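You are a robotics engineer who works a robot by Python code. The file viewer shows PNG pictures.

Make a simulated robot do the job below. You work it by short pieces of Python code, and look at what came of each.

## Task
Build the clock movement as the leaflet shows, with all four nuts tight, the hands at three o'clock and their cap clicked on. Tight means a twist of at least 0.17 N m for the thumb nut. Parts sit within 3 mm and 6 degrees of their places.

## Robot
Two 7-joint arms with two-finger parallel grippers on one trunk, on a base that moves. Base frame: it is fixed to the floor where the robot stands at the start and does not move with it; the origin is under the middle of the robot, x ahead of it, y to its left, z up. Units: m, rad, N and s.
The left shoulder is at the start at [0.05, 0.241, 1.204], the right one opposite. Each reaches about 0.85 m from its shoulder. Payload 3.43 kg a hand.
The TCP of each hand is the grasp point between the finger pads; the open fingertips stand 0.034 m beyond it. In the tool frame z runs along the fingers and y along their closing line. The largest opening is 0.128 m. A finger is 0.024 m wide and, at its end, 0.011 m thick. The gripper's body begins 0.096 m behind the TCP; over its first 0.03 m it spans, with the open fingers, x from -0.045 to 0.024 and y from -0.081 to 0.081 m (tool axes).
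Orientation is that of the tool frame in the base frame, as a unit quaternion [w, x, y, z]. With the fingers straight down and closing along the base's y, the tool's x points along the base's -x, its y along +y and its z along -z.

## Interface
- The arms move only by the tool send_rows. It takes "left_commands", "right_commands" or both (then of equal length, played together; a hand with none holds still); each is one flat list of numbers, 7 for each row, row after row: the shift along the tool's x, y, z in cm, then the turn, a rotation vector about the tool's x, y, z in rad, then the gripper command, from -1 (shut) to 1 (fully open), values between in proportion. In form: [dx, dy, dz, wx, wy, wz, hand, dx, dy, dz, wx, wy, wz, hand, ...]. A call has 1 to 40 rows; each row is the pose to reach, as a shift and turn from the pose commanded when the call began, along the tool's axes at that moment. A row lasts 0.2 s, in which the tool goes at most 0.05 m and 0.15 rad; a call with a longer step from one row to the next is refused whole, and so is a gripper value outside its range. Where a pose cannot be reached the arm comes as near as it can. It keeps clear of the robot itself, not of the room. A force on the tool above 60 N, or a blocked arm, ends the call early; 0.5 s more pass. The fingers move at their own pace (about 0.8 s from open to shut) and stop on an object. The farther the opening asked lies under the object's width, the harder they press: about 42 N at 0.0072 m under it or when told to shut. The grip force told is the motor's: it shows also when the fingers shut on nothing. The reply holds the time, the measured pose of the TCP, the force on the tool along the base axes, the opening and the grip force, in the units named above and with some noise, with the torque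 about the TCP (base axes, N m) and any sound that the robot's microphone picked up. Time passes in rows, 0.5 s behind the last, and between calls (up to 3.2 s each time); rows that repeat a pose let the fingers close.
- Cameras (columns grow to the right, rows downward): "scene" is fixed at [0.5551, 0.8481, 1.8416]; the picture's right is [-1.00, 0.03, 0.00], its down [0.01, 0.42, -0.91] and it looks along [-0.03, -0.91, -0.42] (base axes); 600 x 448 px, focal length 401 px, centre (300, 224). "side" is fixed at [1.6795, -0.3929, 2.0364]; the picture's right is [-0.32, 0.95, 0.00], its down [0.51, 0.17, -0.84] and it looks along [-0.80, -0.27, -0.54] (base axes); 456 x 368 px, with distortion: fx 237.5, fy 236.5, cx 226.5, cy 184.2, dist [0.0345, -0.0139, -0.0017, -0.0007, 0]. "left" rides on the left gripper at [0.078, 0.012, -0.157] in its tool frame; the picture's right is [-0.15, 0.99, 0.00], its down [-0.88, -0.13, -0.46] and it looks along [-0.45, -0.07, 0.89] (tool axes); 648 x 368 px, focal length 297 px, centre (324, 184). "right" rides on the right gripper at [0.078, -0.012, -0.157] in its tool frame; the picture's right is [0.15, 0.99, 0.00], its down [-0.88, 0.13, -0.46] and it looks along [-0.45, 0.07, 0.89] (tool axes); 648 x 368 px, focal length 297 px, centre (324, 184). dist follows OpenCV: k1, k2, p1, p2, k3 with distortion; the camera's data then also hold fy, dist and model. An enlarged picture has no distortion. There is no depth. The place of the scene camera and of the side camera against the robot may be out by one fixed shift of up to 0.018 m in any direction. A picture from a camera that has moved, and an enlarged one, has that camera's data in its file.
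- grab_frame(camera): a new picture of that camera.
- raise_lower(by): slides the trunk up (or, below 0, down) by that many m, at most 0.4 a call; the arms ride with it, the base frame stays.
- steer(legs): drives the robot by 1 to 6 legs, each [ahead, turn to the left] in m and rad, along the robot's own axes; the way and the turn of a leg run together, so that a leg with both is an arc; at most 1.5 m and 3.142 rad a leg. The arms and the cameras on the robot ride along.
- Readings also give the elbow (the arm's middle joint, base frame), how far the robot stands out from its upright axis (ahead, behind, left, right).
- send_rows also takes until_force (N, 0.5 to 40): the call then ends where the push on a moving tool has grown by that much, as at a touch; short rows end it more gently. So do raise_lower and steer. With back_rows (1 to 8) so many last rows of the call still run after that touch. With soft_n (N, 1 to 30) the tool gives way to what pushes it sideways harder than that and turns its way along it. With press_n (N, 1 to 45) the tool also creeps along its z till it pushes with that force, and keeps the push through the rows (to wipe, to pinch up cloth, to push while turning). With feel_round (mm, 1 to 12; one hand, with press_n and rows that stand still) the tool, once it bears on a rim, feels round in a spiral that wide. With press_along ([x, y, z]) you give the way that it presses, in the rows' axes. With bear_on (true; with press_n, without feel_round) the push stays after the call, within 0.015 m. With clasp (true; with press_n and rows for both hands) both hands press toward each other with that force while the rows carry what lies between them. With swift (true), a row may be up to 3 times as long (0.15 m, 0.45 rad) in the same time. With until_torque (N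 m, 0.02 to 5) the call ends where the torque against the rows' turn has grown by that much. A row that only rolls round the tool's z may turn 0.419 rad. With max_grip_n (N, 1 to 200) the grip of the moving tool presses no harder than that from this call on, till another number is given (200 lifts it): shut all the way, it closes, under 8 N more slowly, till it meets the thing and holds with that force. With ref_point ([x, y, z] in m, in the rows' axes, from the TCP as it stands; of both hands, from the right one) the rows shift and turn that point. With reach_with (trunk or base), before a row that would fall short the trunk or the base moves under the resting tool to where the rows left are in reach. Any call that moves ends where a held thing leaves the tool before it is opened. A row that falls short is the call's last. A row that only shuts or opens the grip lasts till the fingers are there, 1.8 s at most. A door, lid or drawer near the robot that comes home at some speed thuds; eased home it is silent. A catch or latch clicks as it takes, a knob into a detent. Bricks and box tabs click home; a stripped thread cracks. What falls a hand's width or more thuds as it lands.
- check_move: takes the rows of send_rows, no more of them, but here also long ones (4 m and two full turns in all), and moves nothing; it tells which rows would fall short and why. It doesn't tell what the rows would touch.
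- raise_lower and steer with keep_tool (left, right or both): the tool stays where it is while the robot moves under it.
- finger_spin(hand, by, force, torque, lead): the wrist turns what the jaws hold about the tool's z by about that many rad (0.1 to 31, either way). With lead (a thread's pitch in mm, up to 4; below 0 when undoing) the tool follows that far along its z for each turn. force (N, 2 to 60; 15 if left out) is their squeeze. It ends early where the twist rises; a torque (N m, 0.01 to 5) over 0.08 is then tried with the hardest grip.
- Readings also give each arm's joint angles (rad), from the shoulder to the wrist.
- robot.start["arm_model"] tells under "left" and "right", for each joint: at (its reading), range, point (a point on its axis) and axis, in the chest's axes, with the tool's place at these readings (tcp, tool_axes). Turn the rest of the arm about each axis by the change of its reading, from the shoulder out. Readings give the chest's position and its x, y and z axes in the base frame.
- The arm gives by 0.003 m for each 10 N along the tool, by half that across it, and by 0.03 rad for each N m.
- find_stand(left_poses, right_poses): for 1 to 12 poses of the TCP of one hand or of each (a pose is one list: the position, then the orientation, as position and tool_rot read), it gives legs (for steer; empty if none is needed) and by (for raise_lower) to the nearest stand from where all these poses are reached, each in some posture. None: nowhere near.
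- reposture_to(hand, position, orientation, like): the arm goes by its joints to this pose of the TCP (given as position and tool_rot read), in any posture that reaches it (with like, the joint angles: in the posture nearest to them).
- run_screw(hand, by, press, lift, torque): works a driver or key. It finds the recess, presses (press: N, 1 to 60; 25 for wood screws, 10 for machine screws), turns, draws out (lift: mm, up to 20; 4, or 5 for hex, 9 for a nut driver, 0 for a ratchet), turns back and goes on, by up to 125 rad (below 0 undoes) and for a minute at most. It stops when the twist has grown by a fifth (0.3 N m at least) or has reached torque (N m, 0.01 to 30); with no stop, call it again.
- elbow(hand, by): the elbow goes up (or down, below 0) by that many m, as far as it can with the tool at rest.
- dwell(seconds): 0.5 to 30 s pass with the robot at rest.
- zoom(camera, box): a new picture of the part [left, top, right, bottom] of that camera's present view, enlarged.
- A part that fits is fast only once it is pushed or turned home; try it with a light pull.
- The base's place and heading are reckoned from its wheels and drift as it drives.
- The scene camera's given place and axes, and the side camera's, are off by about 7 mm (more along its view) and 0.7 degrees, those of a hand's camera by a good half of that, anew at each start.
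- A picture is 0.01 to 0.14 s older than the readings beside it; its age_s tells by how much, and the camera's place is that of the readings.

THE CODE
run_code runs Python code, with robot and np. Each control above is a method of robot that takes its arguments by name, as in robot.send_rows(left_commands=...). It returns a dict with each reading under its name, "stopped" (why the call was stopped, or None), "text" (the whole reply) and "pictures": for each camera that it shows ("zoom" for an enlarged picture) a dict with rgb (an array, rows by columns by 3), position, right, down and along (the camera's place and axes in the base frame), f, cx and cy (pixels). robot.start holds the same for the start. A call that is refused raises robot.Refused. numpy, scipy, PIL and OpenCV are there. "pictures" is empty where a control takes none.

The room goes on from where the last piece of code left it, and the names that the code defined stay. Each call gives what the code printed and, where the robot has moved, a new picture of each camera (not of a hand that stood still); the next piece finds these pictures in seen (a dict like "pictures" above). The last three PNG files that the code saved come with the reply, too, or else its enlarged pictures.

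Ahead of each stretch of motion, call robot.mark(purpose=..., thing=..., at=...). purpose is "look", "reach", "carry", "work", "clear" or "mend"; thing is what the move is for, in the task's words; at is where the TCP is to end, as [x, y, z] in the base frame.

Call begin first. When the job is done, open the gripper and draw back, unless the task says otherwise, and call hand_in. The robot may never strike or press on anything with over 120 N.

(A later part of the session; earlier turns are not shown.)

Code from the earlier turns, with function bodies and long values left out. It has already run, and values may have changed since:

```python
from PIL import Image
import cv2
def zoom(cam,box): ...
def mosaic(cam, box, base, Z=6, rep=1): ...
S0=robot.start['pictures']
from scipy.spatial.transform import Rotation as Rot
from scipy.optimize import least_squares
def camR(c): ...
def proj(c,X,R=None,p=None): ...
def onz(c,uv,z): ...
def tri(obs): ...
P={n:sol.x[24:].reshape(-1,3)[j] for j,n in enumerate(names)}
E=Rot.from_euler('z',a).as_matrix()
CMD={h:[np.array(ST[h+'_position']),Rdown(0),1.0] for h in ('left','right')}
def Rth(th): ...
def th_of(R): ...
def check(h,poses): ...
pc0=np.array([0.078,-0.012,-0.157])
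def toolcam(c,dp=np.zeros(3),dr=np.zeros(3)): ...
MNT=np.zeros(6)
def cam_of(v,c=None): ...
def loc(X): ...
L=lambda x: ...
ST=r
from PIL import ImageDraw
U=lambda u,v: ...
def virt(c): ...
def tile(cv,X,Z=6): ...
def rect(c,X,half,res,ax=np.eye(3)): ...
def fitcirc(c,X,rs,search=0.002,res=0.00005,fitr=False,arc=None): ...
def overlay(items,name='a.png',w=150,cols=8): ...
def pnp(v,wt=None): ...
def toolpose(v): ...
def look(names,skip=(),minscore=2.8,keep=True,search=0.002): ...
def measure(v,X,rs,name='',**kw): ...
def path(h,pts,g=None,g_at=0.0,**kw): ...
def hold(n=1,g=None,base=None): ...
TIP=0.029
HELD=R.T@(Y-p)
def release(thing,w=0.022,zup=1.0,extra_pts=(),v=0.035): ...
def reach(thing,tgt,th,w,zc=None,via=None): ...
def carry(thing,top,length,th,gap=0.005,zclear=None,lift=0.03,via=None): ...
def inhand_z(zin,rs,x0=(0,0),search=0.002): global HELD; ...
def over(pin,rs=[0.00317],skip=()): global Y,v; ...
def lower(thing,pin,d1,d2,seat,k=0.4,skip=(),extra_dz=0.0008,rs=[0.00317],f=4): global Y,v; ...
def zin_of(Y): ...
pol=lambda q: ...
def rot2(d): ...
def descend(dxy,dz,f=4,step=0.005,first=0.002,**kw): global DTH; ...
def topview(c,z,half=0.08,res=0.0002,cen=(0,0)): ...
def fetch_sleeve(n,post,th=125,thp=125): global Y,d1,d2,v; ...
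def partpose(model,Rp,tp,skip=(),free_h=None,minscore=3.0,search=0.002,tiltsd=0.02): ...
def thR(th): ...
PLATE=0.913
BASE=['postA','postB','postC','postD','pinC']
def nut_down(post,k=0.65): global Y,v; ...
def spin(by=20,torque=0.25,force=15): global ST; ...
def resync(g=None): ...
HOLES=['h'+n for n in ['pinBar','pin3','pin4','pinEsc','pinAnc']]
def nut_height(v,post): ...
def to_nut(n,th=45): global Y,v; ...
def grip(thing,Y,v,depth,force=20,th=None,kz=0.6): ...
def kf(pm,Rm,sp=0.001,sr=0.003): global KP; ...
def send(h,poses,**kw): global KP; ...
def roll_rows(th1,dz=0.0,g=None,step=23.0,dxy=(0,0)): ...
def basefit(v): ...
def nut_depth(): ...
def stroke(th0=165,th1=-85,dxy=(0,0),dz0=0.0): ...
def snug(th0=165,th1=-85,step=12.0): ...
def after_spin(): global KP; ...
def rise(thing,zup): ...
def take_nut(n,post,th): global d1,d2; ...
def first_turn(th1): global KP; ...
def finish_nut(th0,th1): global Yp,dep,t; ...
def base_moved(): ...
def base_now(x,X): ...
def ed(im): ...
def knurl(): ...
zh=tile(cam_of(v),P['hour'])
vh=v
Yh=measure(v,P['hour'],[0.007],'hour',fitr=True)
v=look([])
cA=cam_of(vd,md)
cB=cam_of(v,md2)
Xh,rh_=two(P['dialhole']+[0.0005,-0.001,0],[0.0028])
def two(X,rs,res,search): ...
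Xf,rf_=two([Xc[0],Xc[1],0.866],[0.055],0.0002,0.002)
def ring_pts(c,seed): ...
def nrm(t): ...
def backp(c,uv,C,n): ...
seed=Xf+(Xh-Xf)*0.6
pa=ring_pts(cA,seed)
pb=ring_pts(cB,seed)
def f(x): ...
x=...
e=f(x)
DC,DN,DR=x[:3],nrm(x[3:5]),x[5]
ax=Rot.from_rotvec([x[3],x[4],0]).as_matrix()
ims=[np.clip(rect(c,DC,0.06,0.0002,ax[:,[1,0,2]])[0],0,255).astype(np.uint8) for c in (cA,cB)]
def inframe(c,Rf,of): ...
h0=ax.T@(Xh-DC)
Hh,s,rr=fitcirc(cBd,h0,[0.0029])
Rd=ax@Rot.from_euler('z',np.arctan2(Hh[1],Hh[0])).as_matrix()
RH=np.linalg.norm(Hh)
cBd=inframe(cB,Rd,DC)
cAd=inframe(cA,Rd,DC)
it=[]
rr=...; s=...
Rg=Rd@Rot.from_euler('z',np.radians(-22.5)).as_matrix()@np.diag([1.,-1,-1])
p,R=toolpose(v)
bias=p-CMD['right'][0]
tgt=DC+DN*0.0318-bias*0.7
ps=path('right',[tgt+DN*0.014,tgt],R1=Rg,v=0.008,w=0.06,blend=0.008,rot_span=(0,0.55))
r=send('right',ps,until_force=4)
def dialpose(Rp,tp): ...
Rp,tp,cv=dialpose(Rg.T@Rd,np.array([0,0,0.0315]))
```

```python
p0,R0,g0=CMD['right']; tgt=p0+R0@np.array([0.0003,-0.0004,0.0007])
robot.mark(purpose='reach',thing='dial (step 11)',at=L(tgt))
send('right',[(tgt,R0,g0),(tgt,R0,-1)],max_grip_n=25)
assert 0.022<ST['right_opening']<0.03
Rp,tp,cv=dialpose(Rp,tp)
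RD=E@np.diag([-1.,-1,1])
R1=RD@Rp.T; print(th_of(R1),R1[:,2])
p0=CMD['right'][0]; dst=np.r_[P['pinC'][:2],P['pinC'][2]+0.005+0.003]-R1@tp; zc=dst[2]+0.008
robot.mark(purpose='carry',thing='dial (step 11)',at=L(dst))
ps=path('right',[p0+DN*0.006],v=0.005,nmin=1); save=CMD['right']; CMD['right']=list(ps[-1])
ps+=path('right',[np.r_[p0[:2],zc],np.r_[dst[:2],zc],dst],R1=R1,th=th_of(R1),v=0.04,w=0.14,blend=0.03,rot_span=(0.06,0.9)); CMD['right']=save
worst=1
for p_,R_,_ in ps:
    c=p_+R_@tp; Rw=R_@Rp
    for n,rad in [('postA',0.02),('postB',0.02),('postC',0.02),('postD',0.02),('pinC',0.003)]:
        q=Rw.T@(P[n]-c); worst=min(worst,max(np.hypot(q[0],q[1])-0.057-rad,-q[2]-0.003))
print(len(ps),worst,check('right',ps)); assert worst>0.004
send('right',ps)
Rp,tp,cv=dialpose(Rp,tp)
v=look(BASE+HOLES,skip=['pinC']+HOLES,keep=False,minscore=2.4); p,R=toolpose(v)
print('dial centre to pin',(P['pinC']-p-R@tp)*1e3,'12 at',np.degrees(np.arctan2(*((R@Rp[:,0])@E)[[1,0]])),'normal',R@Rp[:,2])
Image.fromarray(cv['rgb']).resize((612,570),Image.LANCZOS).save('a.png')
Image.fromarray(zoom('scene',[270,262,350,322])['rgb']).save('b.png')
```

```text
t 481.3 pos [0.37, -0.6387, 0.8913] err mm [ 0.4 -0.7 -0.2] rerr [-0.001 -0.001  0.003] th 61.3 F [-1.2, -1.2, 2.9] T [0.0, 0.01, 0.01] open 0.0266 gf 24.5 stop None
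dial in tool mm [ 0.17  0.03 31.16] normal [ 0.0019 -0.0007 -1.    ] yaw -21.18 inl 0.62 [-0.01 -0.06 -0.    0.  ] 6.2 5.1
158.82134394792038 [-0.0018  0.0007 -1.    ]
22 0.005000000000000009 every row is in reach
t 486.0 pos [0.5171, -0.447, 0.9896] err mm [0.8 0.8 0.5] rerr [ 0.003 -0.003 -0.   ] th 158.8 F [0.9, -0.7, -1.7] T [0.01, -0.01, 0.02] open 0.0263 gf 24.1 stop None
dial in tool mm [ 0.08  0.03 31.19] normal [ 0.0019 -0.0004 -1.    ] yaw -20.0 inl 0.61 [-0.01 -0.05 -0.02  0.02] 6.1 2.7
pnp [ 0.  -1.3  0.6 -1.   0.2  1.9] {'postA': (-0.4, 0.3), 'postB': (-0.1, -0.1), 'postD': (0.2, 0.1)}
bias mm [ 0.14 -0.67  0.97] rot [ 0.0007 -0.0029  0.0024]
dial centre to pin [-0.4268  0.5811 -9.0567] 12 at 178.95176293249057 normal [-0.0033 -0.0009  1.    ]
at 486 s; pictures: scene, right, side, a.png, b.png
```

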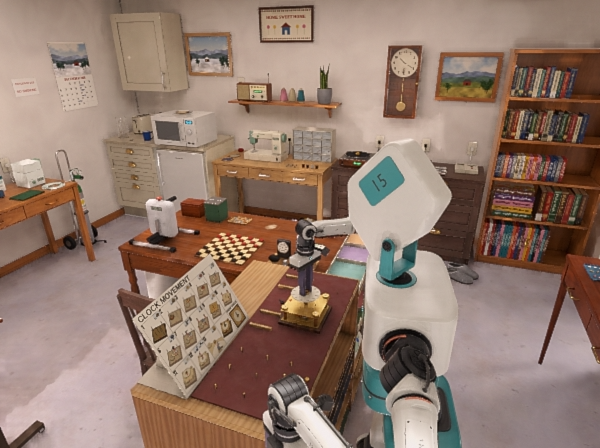

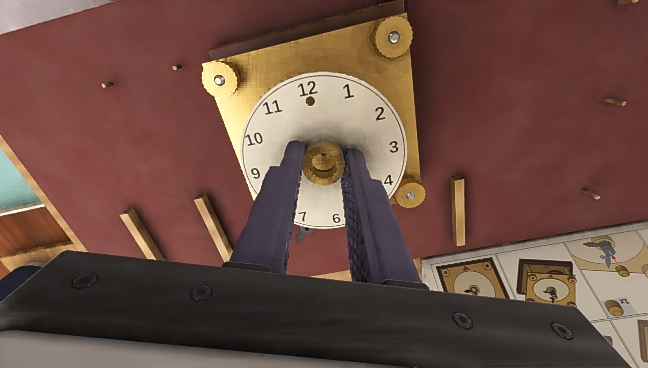

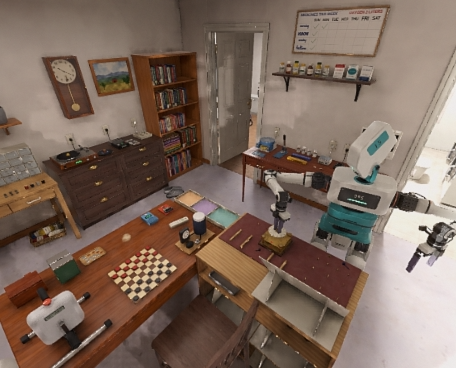

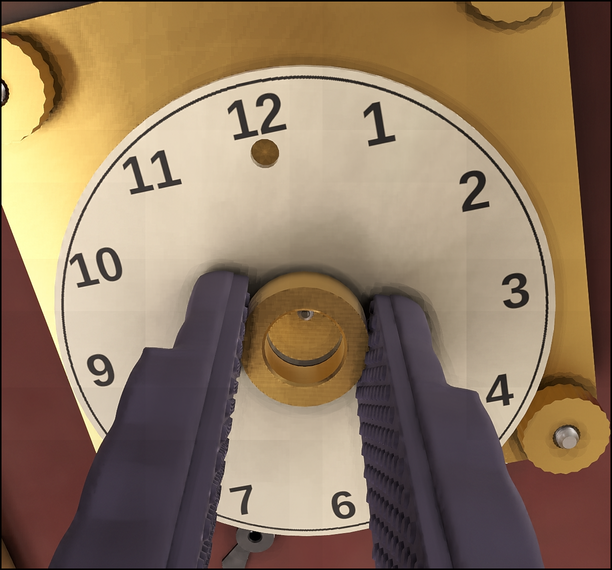

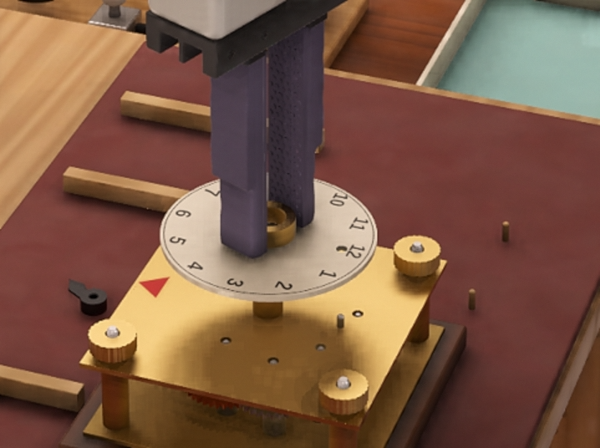

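```python
face=(p+R@tp)[2]; dz=face-0.9247
robot.mark(purpose='carry',thing='dial (step 11)',at=L(CMD['right'][0]-[0,0,dz]))
DTH=1.3
r=descend(np.array([-0.0003,0.0003]),dz,f=3.5)
Rp,tp,cv=dialpose(Rp,tp)
v=look(BASE,skip=['pinC'],keep=False,minscore=2.4); p,R=toolpose(v)
print('dial centre to pin',(P['pinC']-p-R@tp)*1e3,'face z',(p+R@tp)[2],'12 at',np.degrees(np.arctan2(*((R@Rp[:,0])@E)[[1,0]])))
cw=cam_of(v); hole=p+R@(tp+Rp@[RH,0,0]); t=tile(cw,hole,Z=9)
overlay([('hole',t,hole,[0.003]),('pin level',t,np.r_[hole[:2],0.9195],[0.003])],w=300)
Image.fromarray(zoom('scene',[280,280,340,325])['rgb']).save('b.png')
```

```text
t 488.3 pos [0.5157, -0.4484, 0.9581] err mm [-0.5 -1.   3.2] rerr [-0.    -0.004 -0.004] th 159.9 F [0.1, 1.2, 0.2] T [0.03, 0.0, 0.01] open 0.0263 gf 24.3 stop stopped in row 8 (right hand): the force on the tool changed by as much as was asked; the commanded pose now lies on the row's line, as far along as the tool got
clock: 488.3
left_position: [0.5691, 0.294, 1.0001]
left_tool_rot: [0.0, -0.301, 0.954, 0.0]
left_force: [-0.5, -0.8, -0.3]
left_ft_torque: [-0.04, 0.01, 0.0]
left_opening: 0.1278
left_grasp_force: 0.0
left_joint angles: [2.04, 1.642, -1.895, 2.396, 1.655, -1.689, 1.566]
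left_elbow: [0.3814, 0.5267, 1.2027]
right_position: [0.5157, -0.4484, 0.9581]
right_tool_rot: [0.001, 0.354, 0.935, 0.001]
righ
dial in tool mm [ 0.08  0.03 31.19] normal [ 0.0017 -0.0004 -1.    ] yaw -19.96 inl 0.62 [-0.01 -0.04  0.01  0.03] 6.8 2.7
pnp [ 0.1 -0.3  0.  -0.3 -0.1  1.8] {'postA': (-0.0, 0.2), 'postB': (-0.2, -0.0), 'postD': (0.3, -0.1)}
bias mm [-0.26 -0.92  0.83] rot [ 0.0012 -0.0032 -0.0026]
dial centre to pin [ 0.267   0.5196 22.2252] face z 0.9277392466850823 12 at 179.92885496280238
at 488 s; pictures: scene, right, side, a.png, b.png
```

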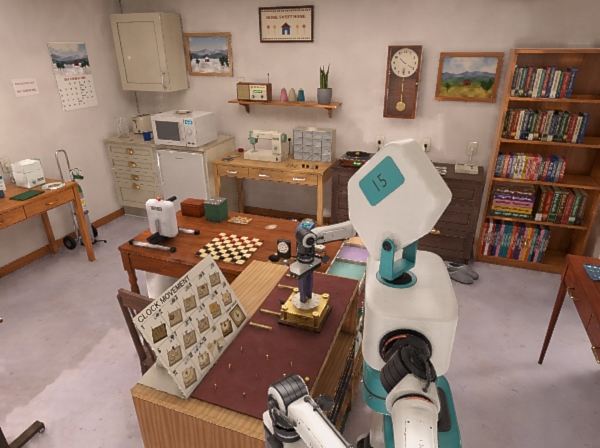

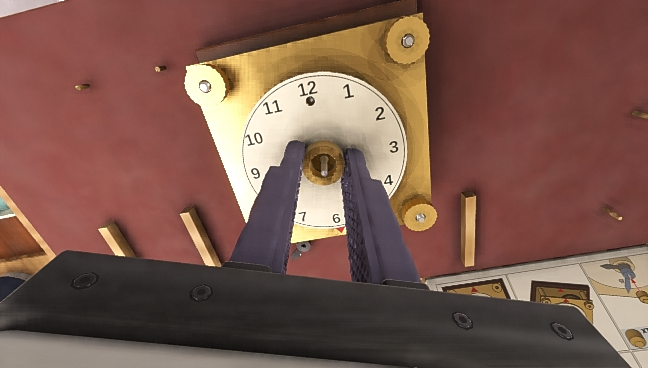

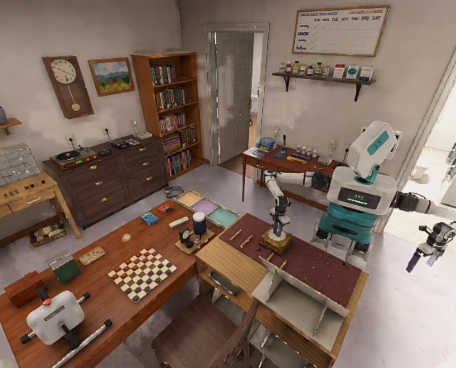

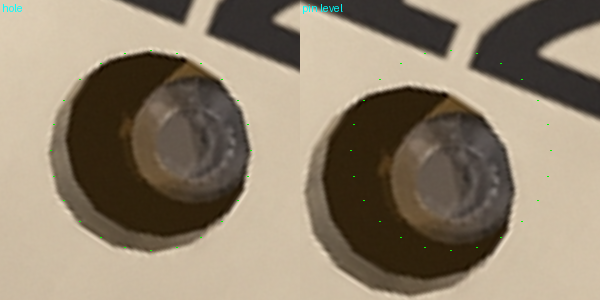

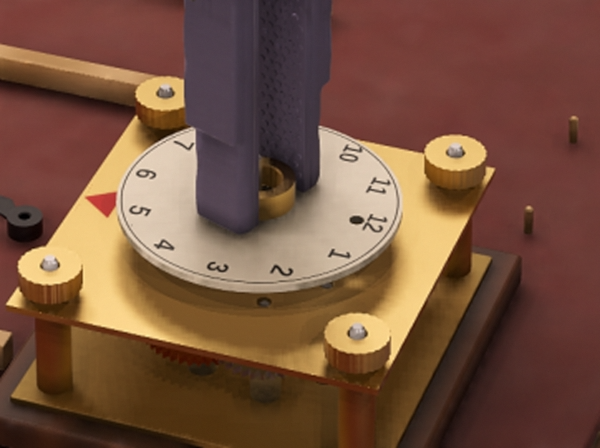

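```python
v['items']=[]
cen=p+R@tp
t=tile(cw,np.r_[cen[:2],0.927],Z=6)
Yb,s,rr=fitcirc(t,np.r_[cen[:2],0.927],[0.00354],search=0.0015); print('boss bore - dial centre',(Yb-cen)*1e3,s,rr)
t2=tile(cw,hole); Yp_,s,rr=fitcirc(t2,np.r_[hole[:2],0.9185],[0.0019],search=0.0015); print('pin - hole',(Yp_-hole)*1e3,s,rr)
overlay([('boss',t,Yb,[0.00354,0.008]),('pin',t2,Yp_,rr)],w=400)
```

```text
boss bore - dial centre [ 0.2432  0.3152 -0.7392] 1.6338247851960856 [0.0036]
pin - hole [ 0.9482 -0.1063 -9.1316] 3.13066730714464 [0.0019]
at 488 s; pictures: a.png
```

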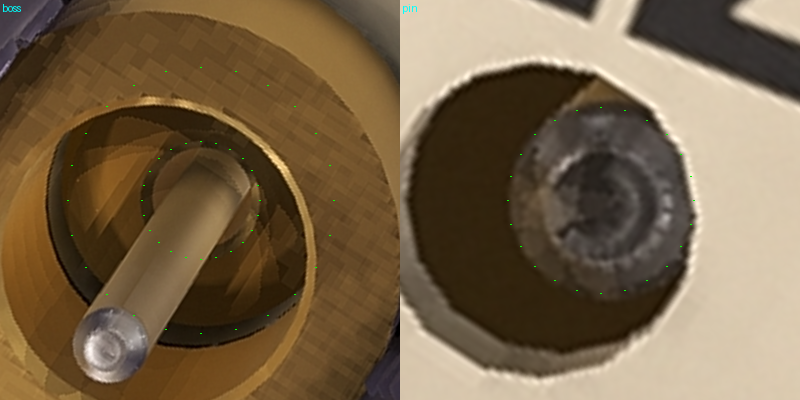

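```python
k_=0.988; camt=pc0+MNT[:3]; tp=camt+(tp-camt)*k_; RH*=k_; DR*=k_; print(tp*1e3)
cen=p+R@tp; hole=p+R@(tp+Rp@[RH,0,0]); print('face',cen[2],'boss-centre',(Yb-cen)*1e3,'pin-hole',(Yp_-hole)*1e3,'centre pin',(P['pinC']-cen)*1e3)
d=0.5*((Yb-cen)+(Yp_-hole))[:2]; print(d*1e3)
dz=cen[2]-(PLATE+0.003)+0.001
robot.mark(purpose='carry',thing='dial (step 11)',at=L(CMD['right'][0]-[0,0,dz]))
DTH=0
r=descend(d,dz,f=4.5,step=0.003,first=0.0)
v=look(BASE,skip=['pinC'],keep=False,minscore=2.4); p,R=toolpose(v); print('face z',(p+R@tp)[2])
cw=cam_of(v); hole=p+R@(tp+Rp@[RH,0,0]); t=tile(cw,hole,Z=4)
Image.fromarray(np.hstack([t['rgb'],zoom('scene',[280,280,340,325])['rgb'][40:408]])).save('b.png')
```

```text
[ 1.0019 -0.098  28.941 ]
face 0.9299930251193761 boss-centre [ 1.0194 -0.1952 -2.993 ] pin-hole [  1.2713  -0.4388 -11.3867] centre pin [ 1.0432  0.0092 19.9714]
[ 1.1454 -0.317 ]
t 489.9 pos [0.5183, -0.4476, 0.9448] err mm [1.  0.1 1.7] rerr [-0.002 -0.003 -0.004] th 159.9 F [0.2, 0.1, 1.6] T [-0.07, 0.1, -0.03] open 0.0263 gf 23.8 stop None
pnp [-0.4 -0.9  0.  -0.4  0.   1.7] {'postA': (-0.1, 0.1), 'postB': (-0.3, -0.1), 'postD': (0.1, 0.0)}
bias mm [-0.23 -0.43  0.8 ] rot [-0.0016 -0.0021 -0.0019]
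face z 0.9161670514640633
at 490 s; pictures: scene, right, side, b.png
```

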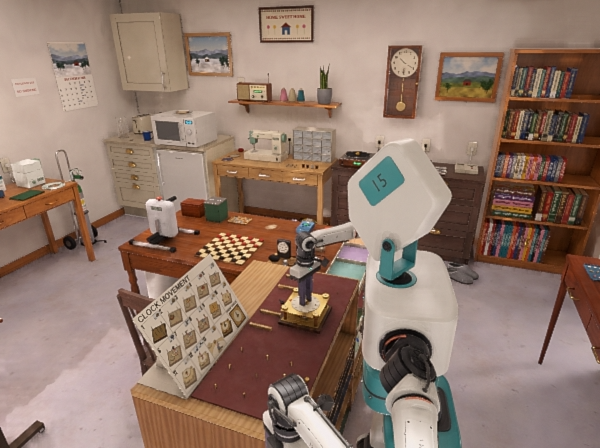

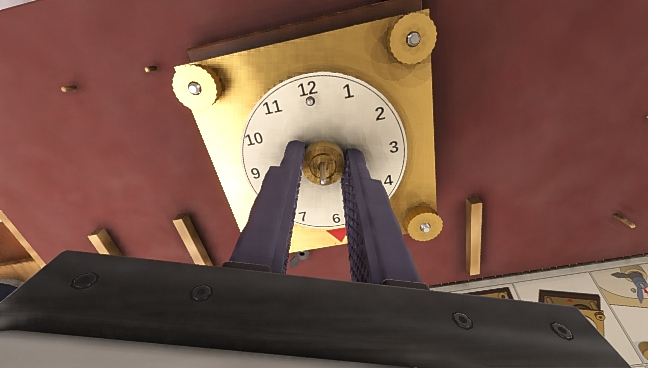

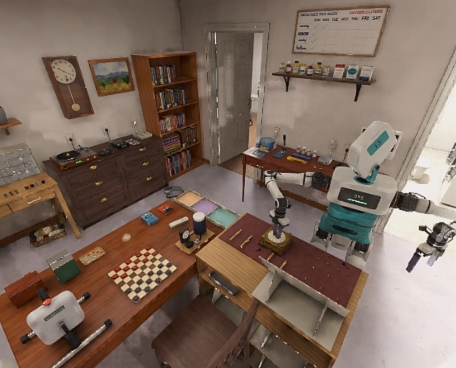

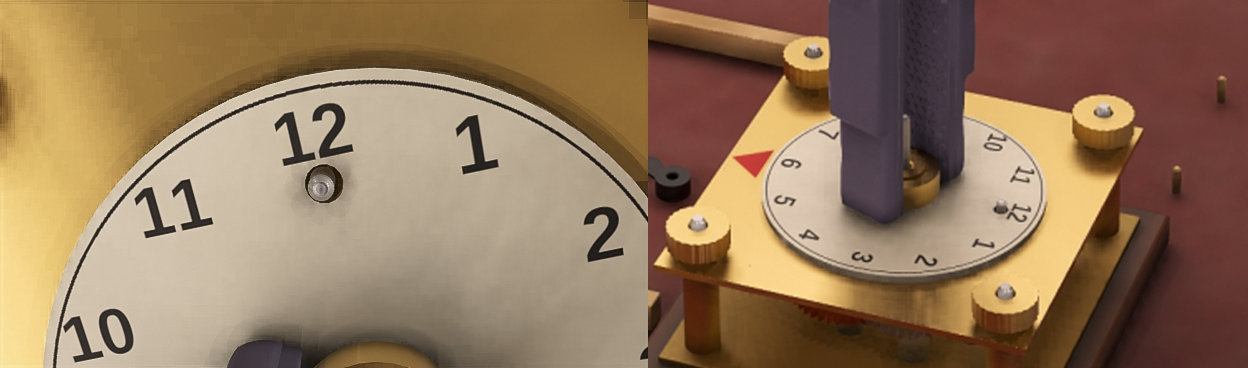

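```python
ch_=cam_of(vh,zh); zb=Yh[2]-0.0067
q=np.array([loc(onz(ch_,U(*uv),zb))[:2]-loc(Yh)[:2] for uv in [(515,88),(637,53),(610,265),(663,253)]])*1e3; print(pol(q))
HD=np.degrees(np.arctan2(*(q[0]+q[1])[::-1])); print(HD)
release('dial (step 11)',w=0.036,zup=0.998)
thp=HD+22.5; P['hour']=Yh
reach('hour hand (step 12)',P['hour']+[0,0,TIP+0.014]-Rth(thp)@[0.0045,0,0],thp,0.024)
v=look(BASE,keep=False,minscore=2.4)
Y=measure(v,P['hour'],[0.0075,0.0028],'hour'); overlay(v['items'])
zh2=zoom('right',[268,105,376,166]); Image.fromarray(zh2['rgb']).resize((1296,736),Image.LANCZOS).save('b.png')
```

```text
[[ 21.9 -27. ]
 [ 22.2 -53.1]
 [  7.5 -23.9]
 [  7.4 -57.8]]
-40.13747436865558
t 491.1 pos [0.5165, -0.4477, 0.9978] err mm [-1.   0.  -0.2] rerr [-0.002 -0.005 -0.003] th 159.9 F [0.2, 0.5, -0.1] T [-0.01, -0.03, -0.02] open 0.0364 gf 0.1 stop None
t 498.3 pos [0.6063, -0.5341, 0.9043] err mm [-1.1 -1.  -0.1] rerr [-0.001  0.004  0.004] th -17.4 F [-1.0, 0.7, -0.1] T [0.01, 0.01, -0.01] open 0.0243 gf 0.1 stop None
pnp [0. 0. 0. 0. 0. 0.] {}
bias mm [-1.03 -0.89  0.42] rot [-0.0006  0.0032  0.0019]
hour moved mm [-0.06 -1.58  0.  ] score 2.2 r [7.47 2.88] in tool mm [ 5.85 -0.36 43.28]
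at 498 s; pictures: scene, right, side, a.png, b.png
```

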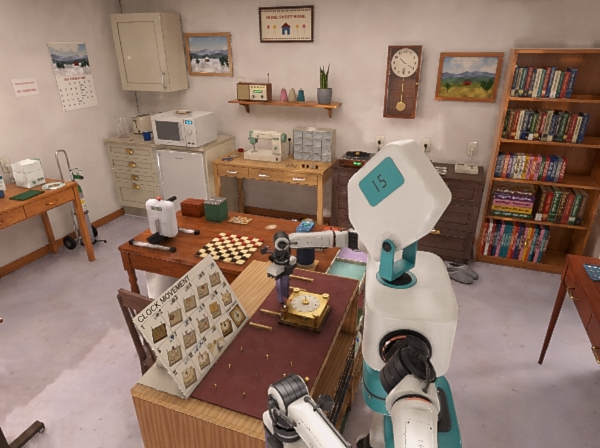

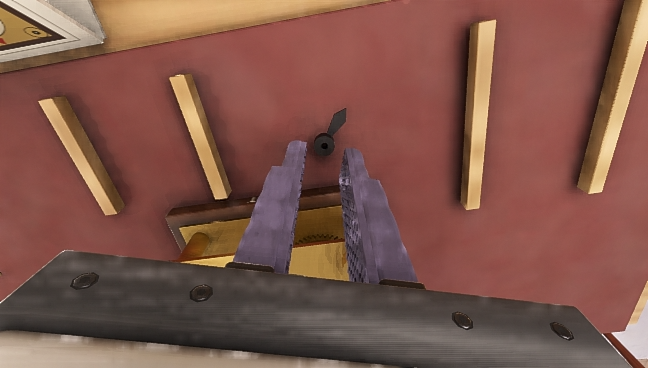

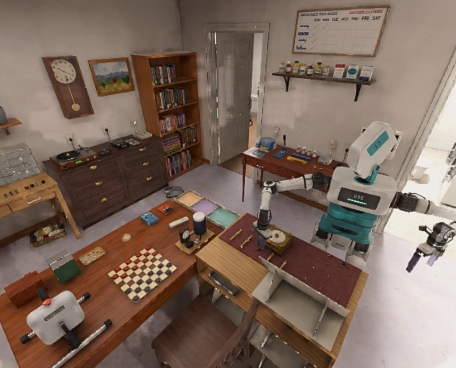

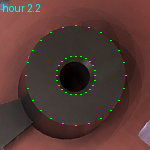

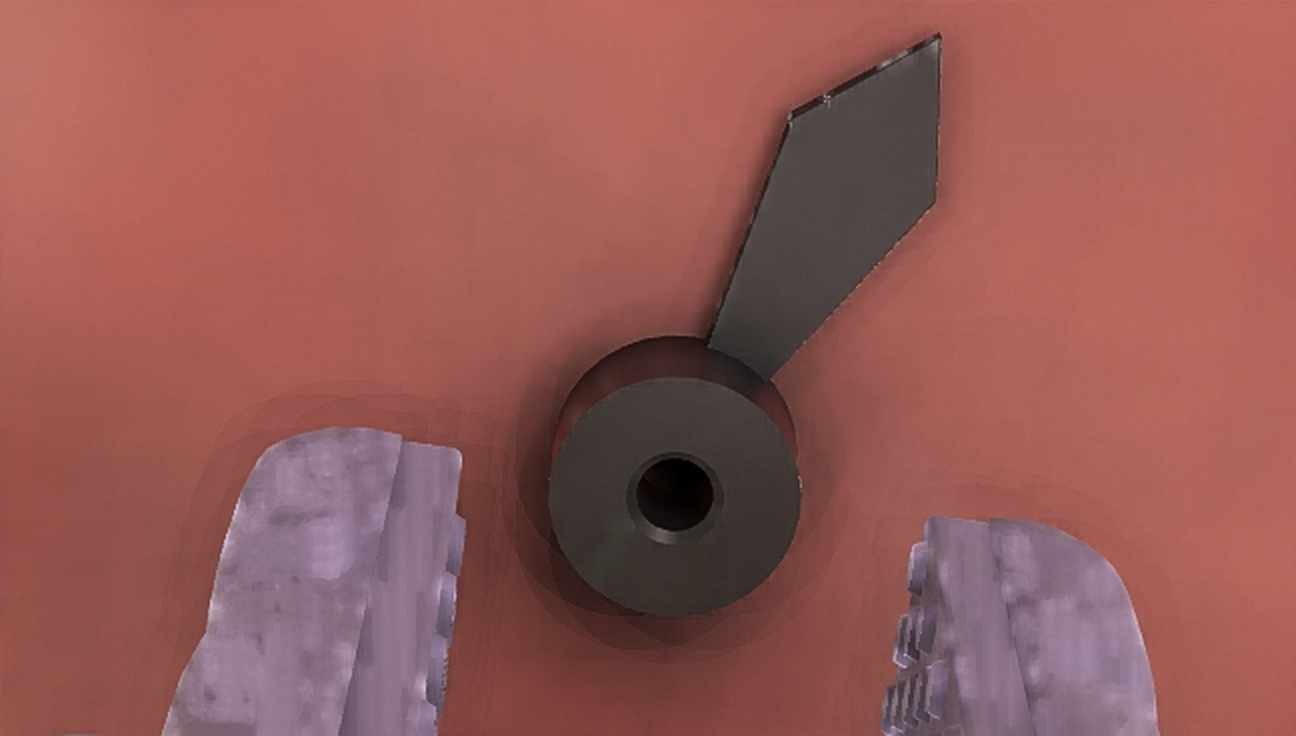

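```python
c2_=cam_of(v,zh2)
print('tri',tri([(c2_,proj(c2_,Y)),(ch_,proj(ch_,Yh))]))
zt=0.8606; Y=onz(c2_,proj(c2_,Y),zt)
for nm_,uvs in [('bottom',[(672,335)]),('blade root',[(709,345),(770,379)])]:
    for uv in uvs:
        zs=np.linspace(zt-0.013,zt,131); rr=[np.linalg.norm((onz(c2_,U(*uv),z)-Y)[:2]) for z in zs]; print(nm_,round((zt-zs[np.argmin(np.abs(np.array(rr)-0.0075))])*1e3,1))
q=np.array([loc(onz(c2_,U(*uv),zt-0.0072))[:2]-loc(Y)[:2] for uv in [(940,40),(790,123),(936,202)]])*1e3; print(pol(q))
```

```text
tri [ 0.6108 -0.5368  0.8619]
bottom 8.0
blade root 7.0
blade root 8.1
[[ 29.7 -40.4]
 [ 21.7 -27.5]
 [ 22.2 -53.5]]
at 498 s; pictures: none, as the robot has not moved
```

```python
zt=0.8614; Y=onz(c2_,proj(c2_,Y),zt)
def grip_off(thing,Y,v,depth,xoff,th,force):
    p,R=toolpose(v); bias=p-CMD['right'][0]
    tgt=Y+[0,0,TIP-depth]-bias*[0.6,0.6,0.3]-Rth(th)@[xoff,0,0]
    robot.mark(purpose='reach',thing=thing,at=L(tgt))
    ps=path('right',[tgt],v=0.008,R1=Rth(th))
    return send('right',ps+hold(1,base=ps)+hold(1,-1,ps),max_grip_n=force)
grip_off('hour hand (step 12)',Y,v,0.006,0.004,-17.9,15)
it,s=inhand_z(zin_of(Y),[0.00288],x0=(0.004,0))
zq=zoom('right',[268,112,376,180]); Image.fromarray(zq['rgb']).resize((1296,736),Image.LANCZOS).save('b.png')
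```

```text
t 500.7 pos [0.608, -0.5349, 0.8836] err mm [-0.3 -0.5 -0.7] rerr [-0.001 -0.002  0.   ] th -17.9 F [0.0, 0.2, -0.3] T [-0.03, 0.0, -0.01] open 0.0134 gf 12.7 stop None
z [0.8855 0.8836 0.8845]
held [ 3.3268 -0.0917 23.1187] 2.2 [2.8901]
at 501 s; pictures: scene, right, side, b.png
```

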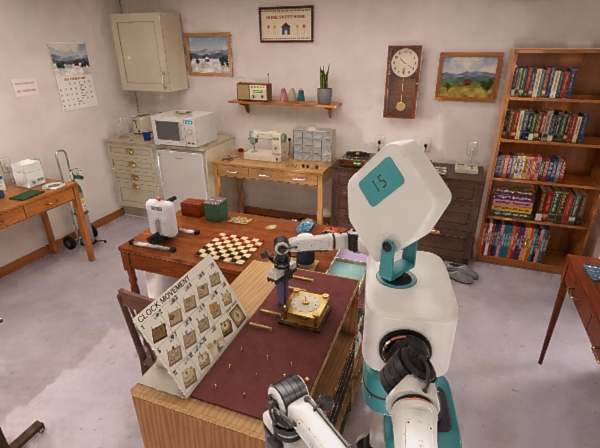

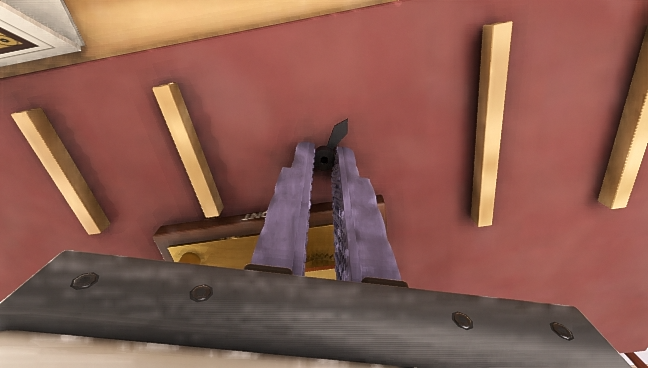

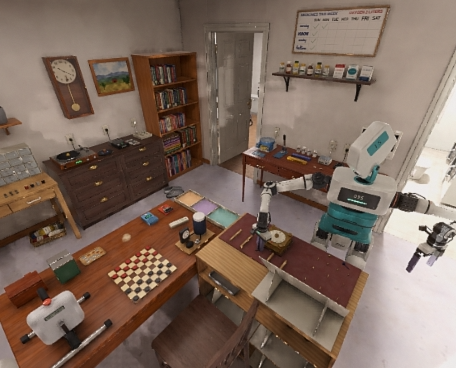

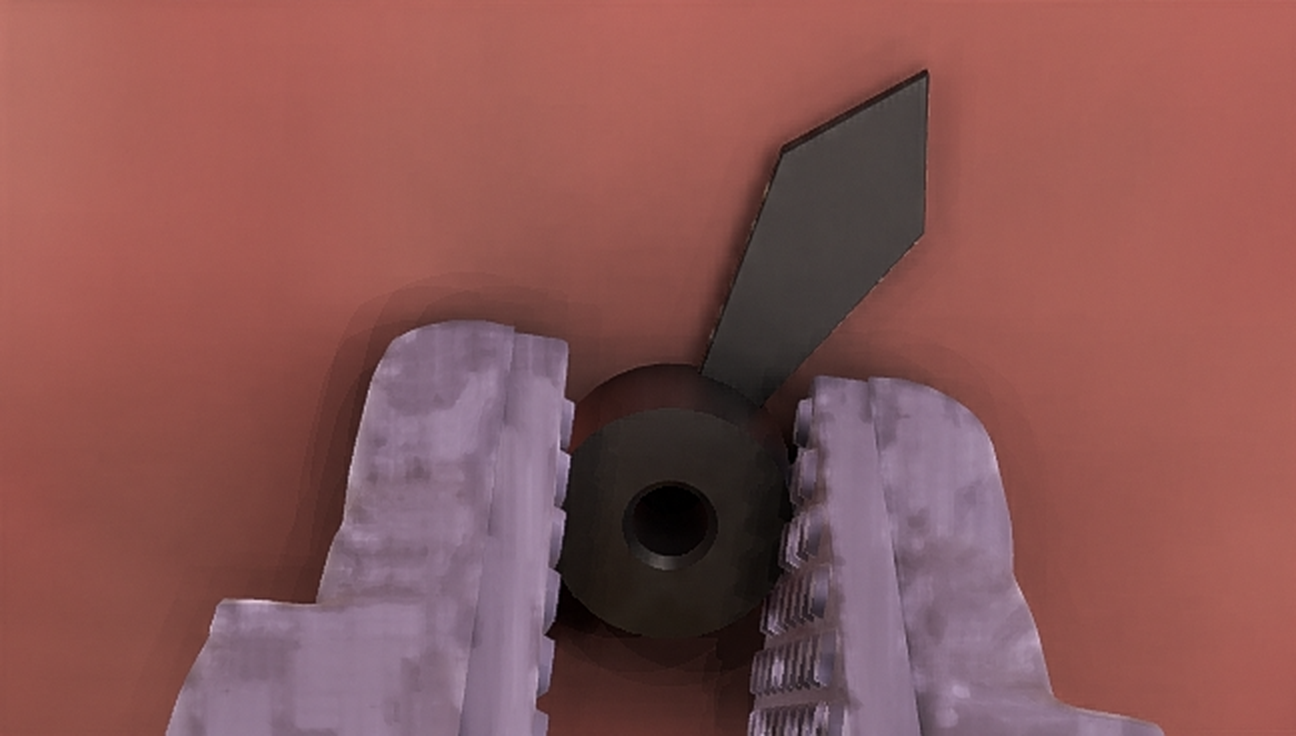

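```python
def blade_angle(z,uv,dep=0.0072):
    cv=toolcam(z,MNT[:3],MNT[3:]); q=onz(cv,U(*uv),HELD[2]+dep)-HELD; an=np.degrees(np.arctan2(q[1],q[0])); print('blade in tool',round(an,2),'length',round(np.hypot(q[0],q[1])*1e3,1)); return an
ba=blade_angle(zq,(927,76))
carry('hour hand (step 12)',P['pinC'],0.008,90+ba,gap=0.004,lift=0.05)
d1,d2=over('pinC',rs=[0.00288])
zq=zoom('right',[268,112,376,180]); Image.fromarray(zq['rgb']).resize((1296,736),Image.LANCZOS).save('b.png')
```

```text
blade in tool 22.39 length 29.6
t 508.3 pos [0.5158, -0.4502, 0.985] err mm [-0.5  0.8 -0.1] rerr [-0.001  0.004 -0.004] th 112.2 F [-0.1, -1.1, 0.6] T [0.02, -0.01, -0.04] open 0.0134 gf 12.3 stop None
held [ 3.3227 -0.0959 23.1187] 3.5 [2.8744]
pnp [-0.5 -0.5  0.1 -0.3  0.4  0.7] {'postA': (-0.0, 0.0), 'postB': (-0.2, 0.1), 'postD': (0.0, -0.0)}
bias mm [-0.22  0.22  1.09] rot [-0.0015  0.0035 -0.0024]
to pin mm: seen [  0.33  -0.26 -13.04] by command [  0.03  -0.08 -11.95]
at 508 s; pictures: scene, right, side, a.png, b.png
```

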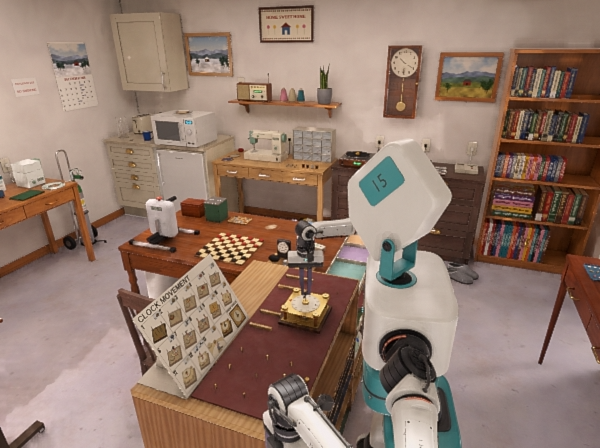

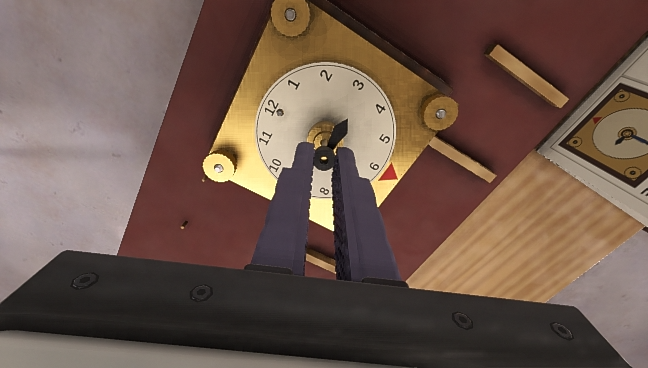

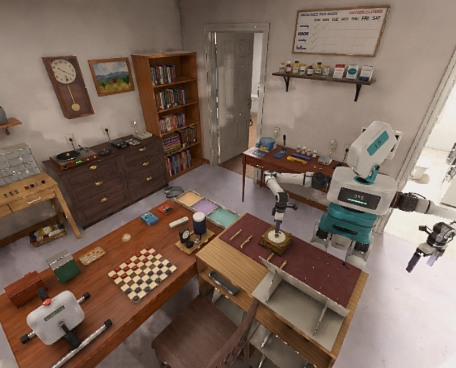

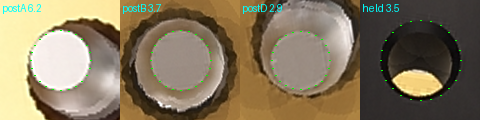

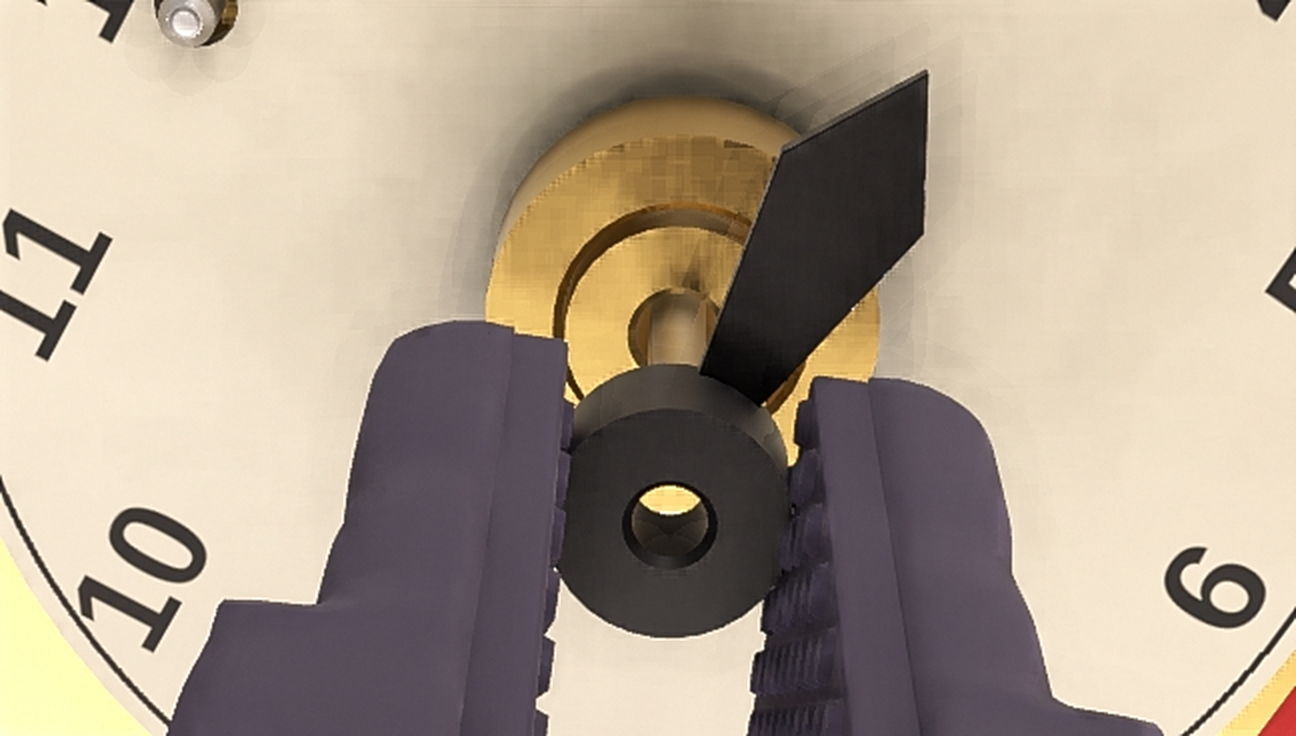

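```python
DTH=0.2
r=lower('hour hand (step 12)','pinC',d1,d2,0.935,k=0.6,extra_dz=0.0006,f=3)
zq=zoom('right',[268,112,376,180]); Image.fromarray(zq['rgb']).resize((1296,736),Image.LANCZOS).save('c.png')
```

```text
t 510.5 pos [0.5165, -0.4503, 0.9574] err mm [-0.   0.8  1. ] rerr [0.    0.002 0.002] th 112.7 F [-0.4, -0.1, -0.1] T [0.03, 0.03, -0.05] open 0.0134 gf 12.3 stop stopped in row 7 (right hand): the force on the tool changed by as much as was asked; the commanded pose now lies on the row's line, as far along as the tool got
clock: 510.5
left_position: [0.5691, 0.294, 1.0001]
left_tool_rot: [0.0, -0.301, 0.954, 0.0]
left_force: [-0.5, -0.5, 0.1]
left_ft_torque: [0.0, -0.05, -0.01]
left_opening: 0.1278
left_grasp_force: 0.0
left_joint angles: [2.04, 1.642, -1.894, 2.396, 1.656, -1.691, 1.566]
left_elbow: [0.3788, 0.5271, 1.1992]
right_position: [0.5165, -0.4503, 0.9574]
right_tool_rot: [-0.001, 0.699, 0.715, -0.001]
ri
pnp [ 0.1 -1.1 -0.4 -0.1 -0.5  1.4] {'postA': (0.3, -0.1), 'postB': (-0.3, 0.3)}
bias mm [-0.09 -0.27  0.75] rot [0.0004 0.002  0.0017]
over seat mm 0.03 off pin [ 0.02 -0.37]
at 511 s; pictures: scene, right, side, b.png, c.png
```

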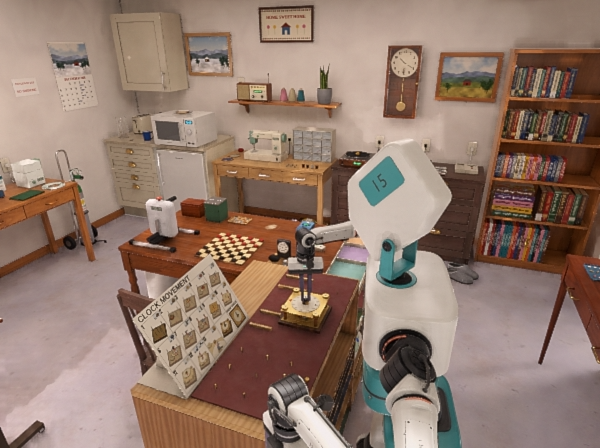

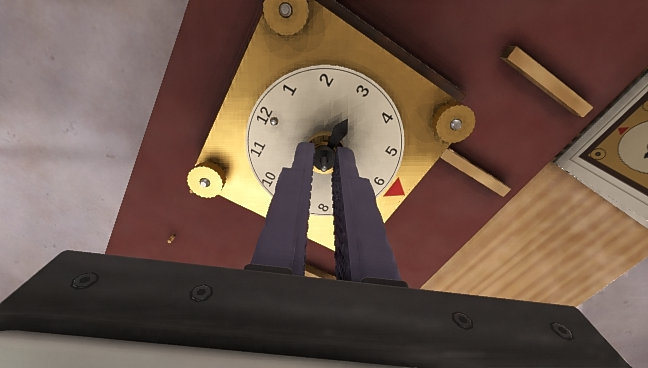

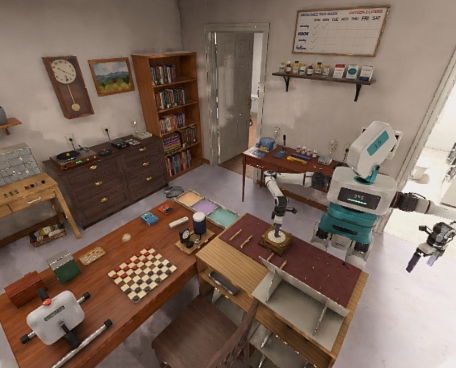

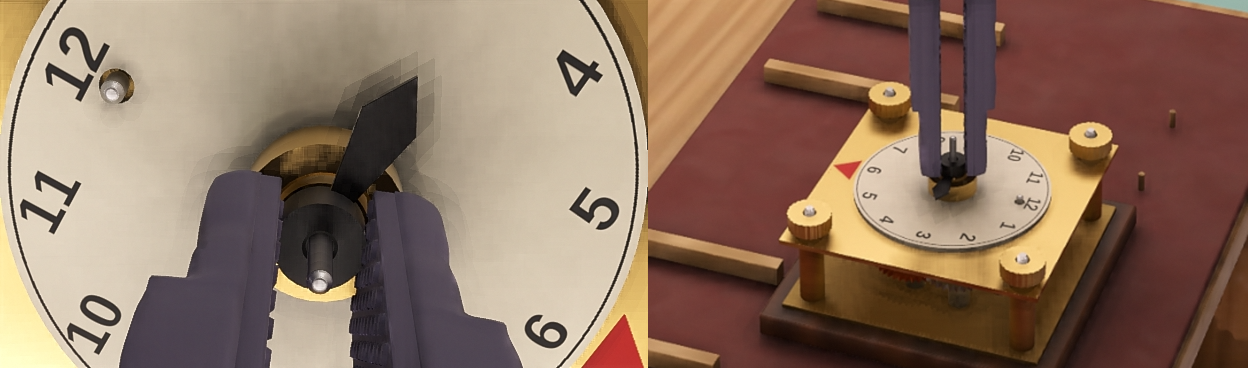

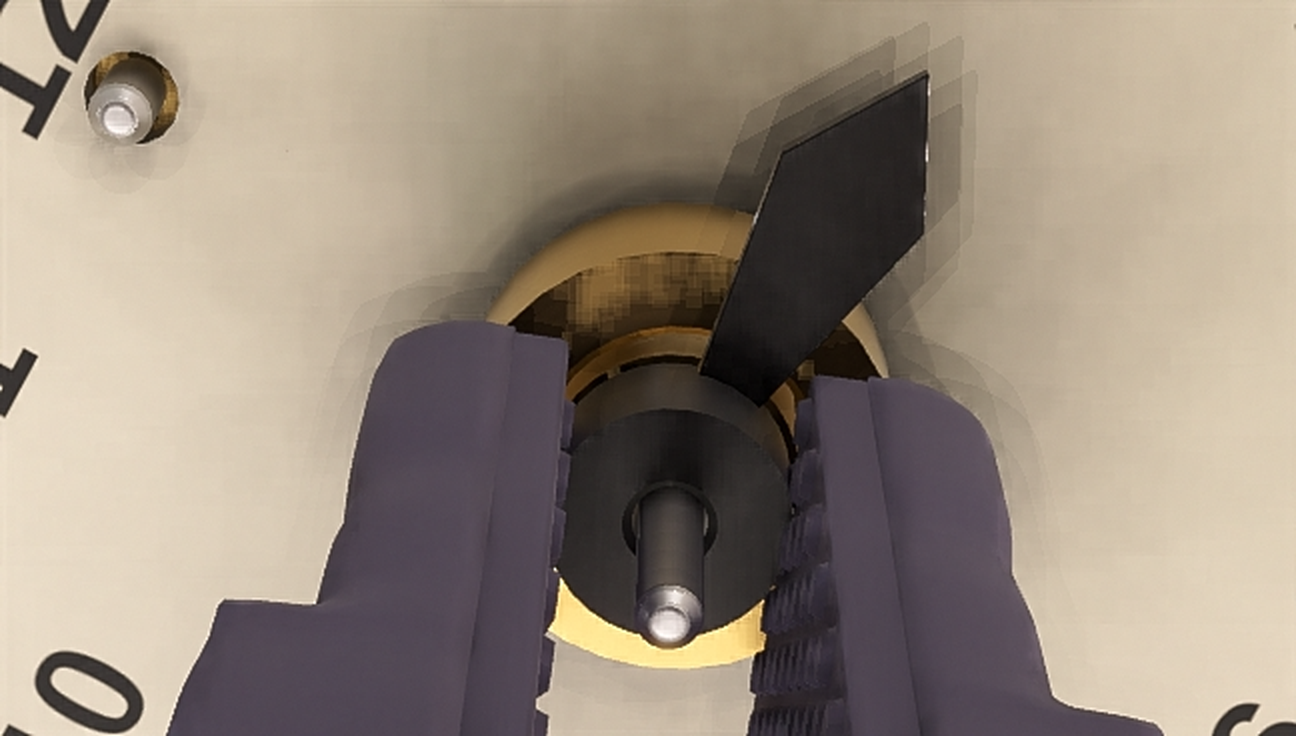

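```python
release('hour hand (step 12)',w=0.022,zup=0.998)
def faceview(z,name='a.png',lines=(90,180)):
    vv=look(BASE,keep=False,minscore=2.4); mm=mosaic('right',[235,30,415,215],S0['right']); cm=cam_of(vv,mm)
    im,n=topview(cm,z,half=0.06,res=0.00015,cen=loc(P['pinC'])[:2]); im=Image.fromarray(im); d=ImageDraw.Draw(im)
    for an in lines:
        for da in (-6,0,6):
            e=np.radians(an+da); d.line([(n+150*np.sin(e),n+150*np.cos(e)),(n+330*np.sin(e),n+330*np.cos(e))],fill=(0,255,0) if da==0 else (255,0,0))
    im.rotate(0).save(name); return cm
cm=faceview(0.9282,lines=(90,))
MD=np.degrees(np.arctan2(*(loc(P['minuteTip'])-loc(P['minute']))[[1,0]])); print(MD,P['minute'])
thp=MD-22.5
reach('minute hand (step 12)',P['minute']+[0,0,TIP+0.014]-Rth(thp)@[0.004,0,0],thp,0.024)
v=look([],keep=False)
Y=measure(v,np.r_[P['minute'][:2],0.8614],[0.0075,0.00288],'minute')
zh2=zoom('right',[255,85,390,166]); Image.fromarray(zh2['rgb']).resize((1296,736),Image.LANCZOS).save('b.png')
```

```text
t 512.0 pos [0.5161, -0.4515, 0.9984] err mm [-0.4 -0.4  0.4] rerr [-0.001  0.001  0.002] th 112.7 F [-0.6, 0.2, -0.1] T [-0.01, 0.04, 0.01] open 0.0227 gf 0.2 stop None
pnp [-0.2 -0.9 -0.3 -1.   0.   1.6] {'postA': (0.2, 0.2), 'postB': (-0.1, 0.4), 'postD': (0.0, -0.0), 'pinC': (-0.2, -0.3)}
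bias mm [-0.13 -0.36 -0.06] rot [-0.0014  0.0019  0.0026]
65.63337486353346 [ 0.5587 -0.0377  0.861 ]
t 515.1 pos [0.5527, -0.0378, 0.9042] err mm [-2.3  1.4  0.2] rerr [0.002 0.002 0.   ] th 43.2 F [-0.5, 0.0, -0.4] T [0.0, -0.01, -0.03] open 0.0246 gf 0.2 stop None
pnp [0. 0. 0. 0. 0. 0.] {}
bias mm [-2.13  0.64  0.21] rot [0.0018 0.0021 0.0002]
minute moved mm [-0.92 -0.14  0.  ] score 3.3 r [7.48 2.88] in tool mm [ 5.31  1.65 42.82]
at 515 s; pictures: scene, right, side, a.png, b.png
```

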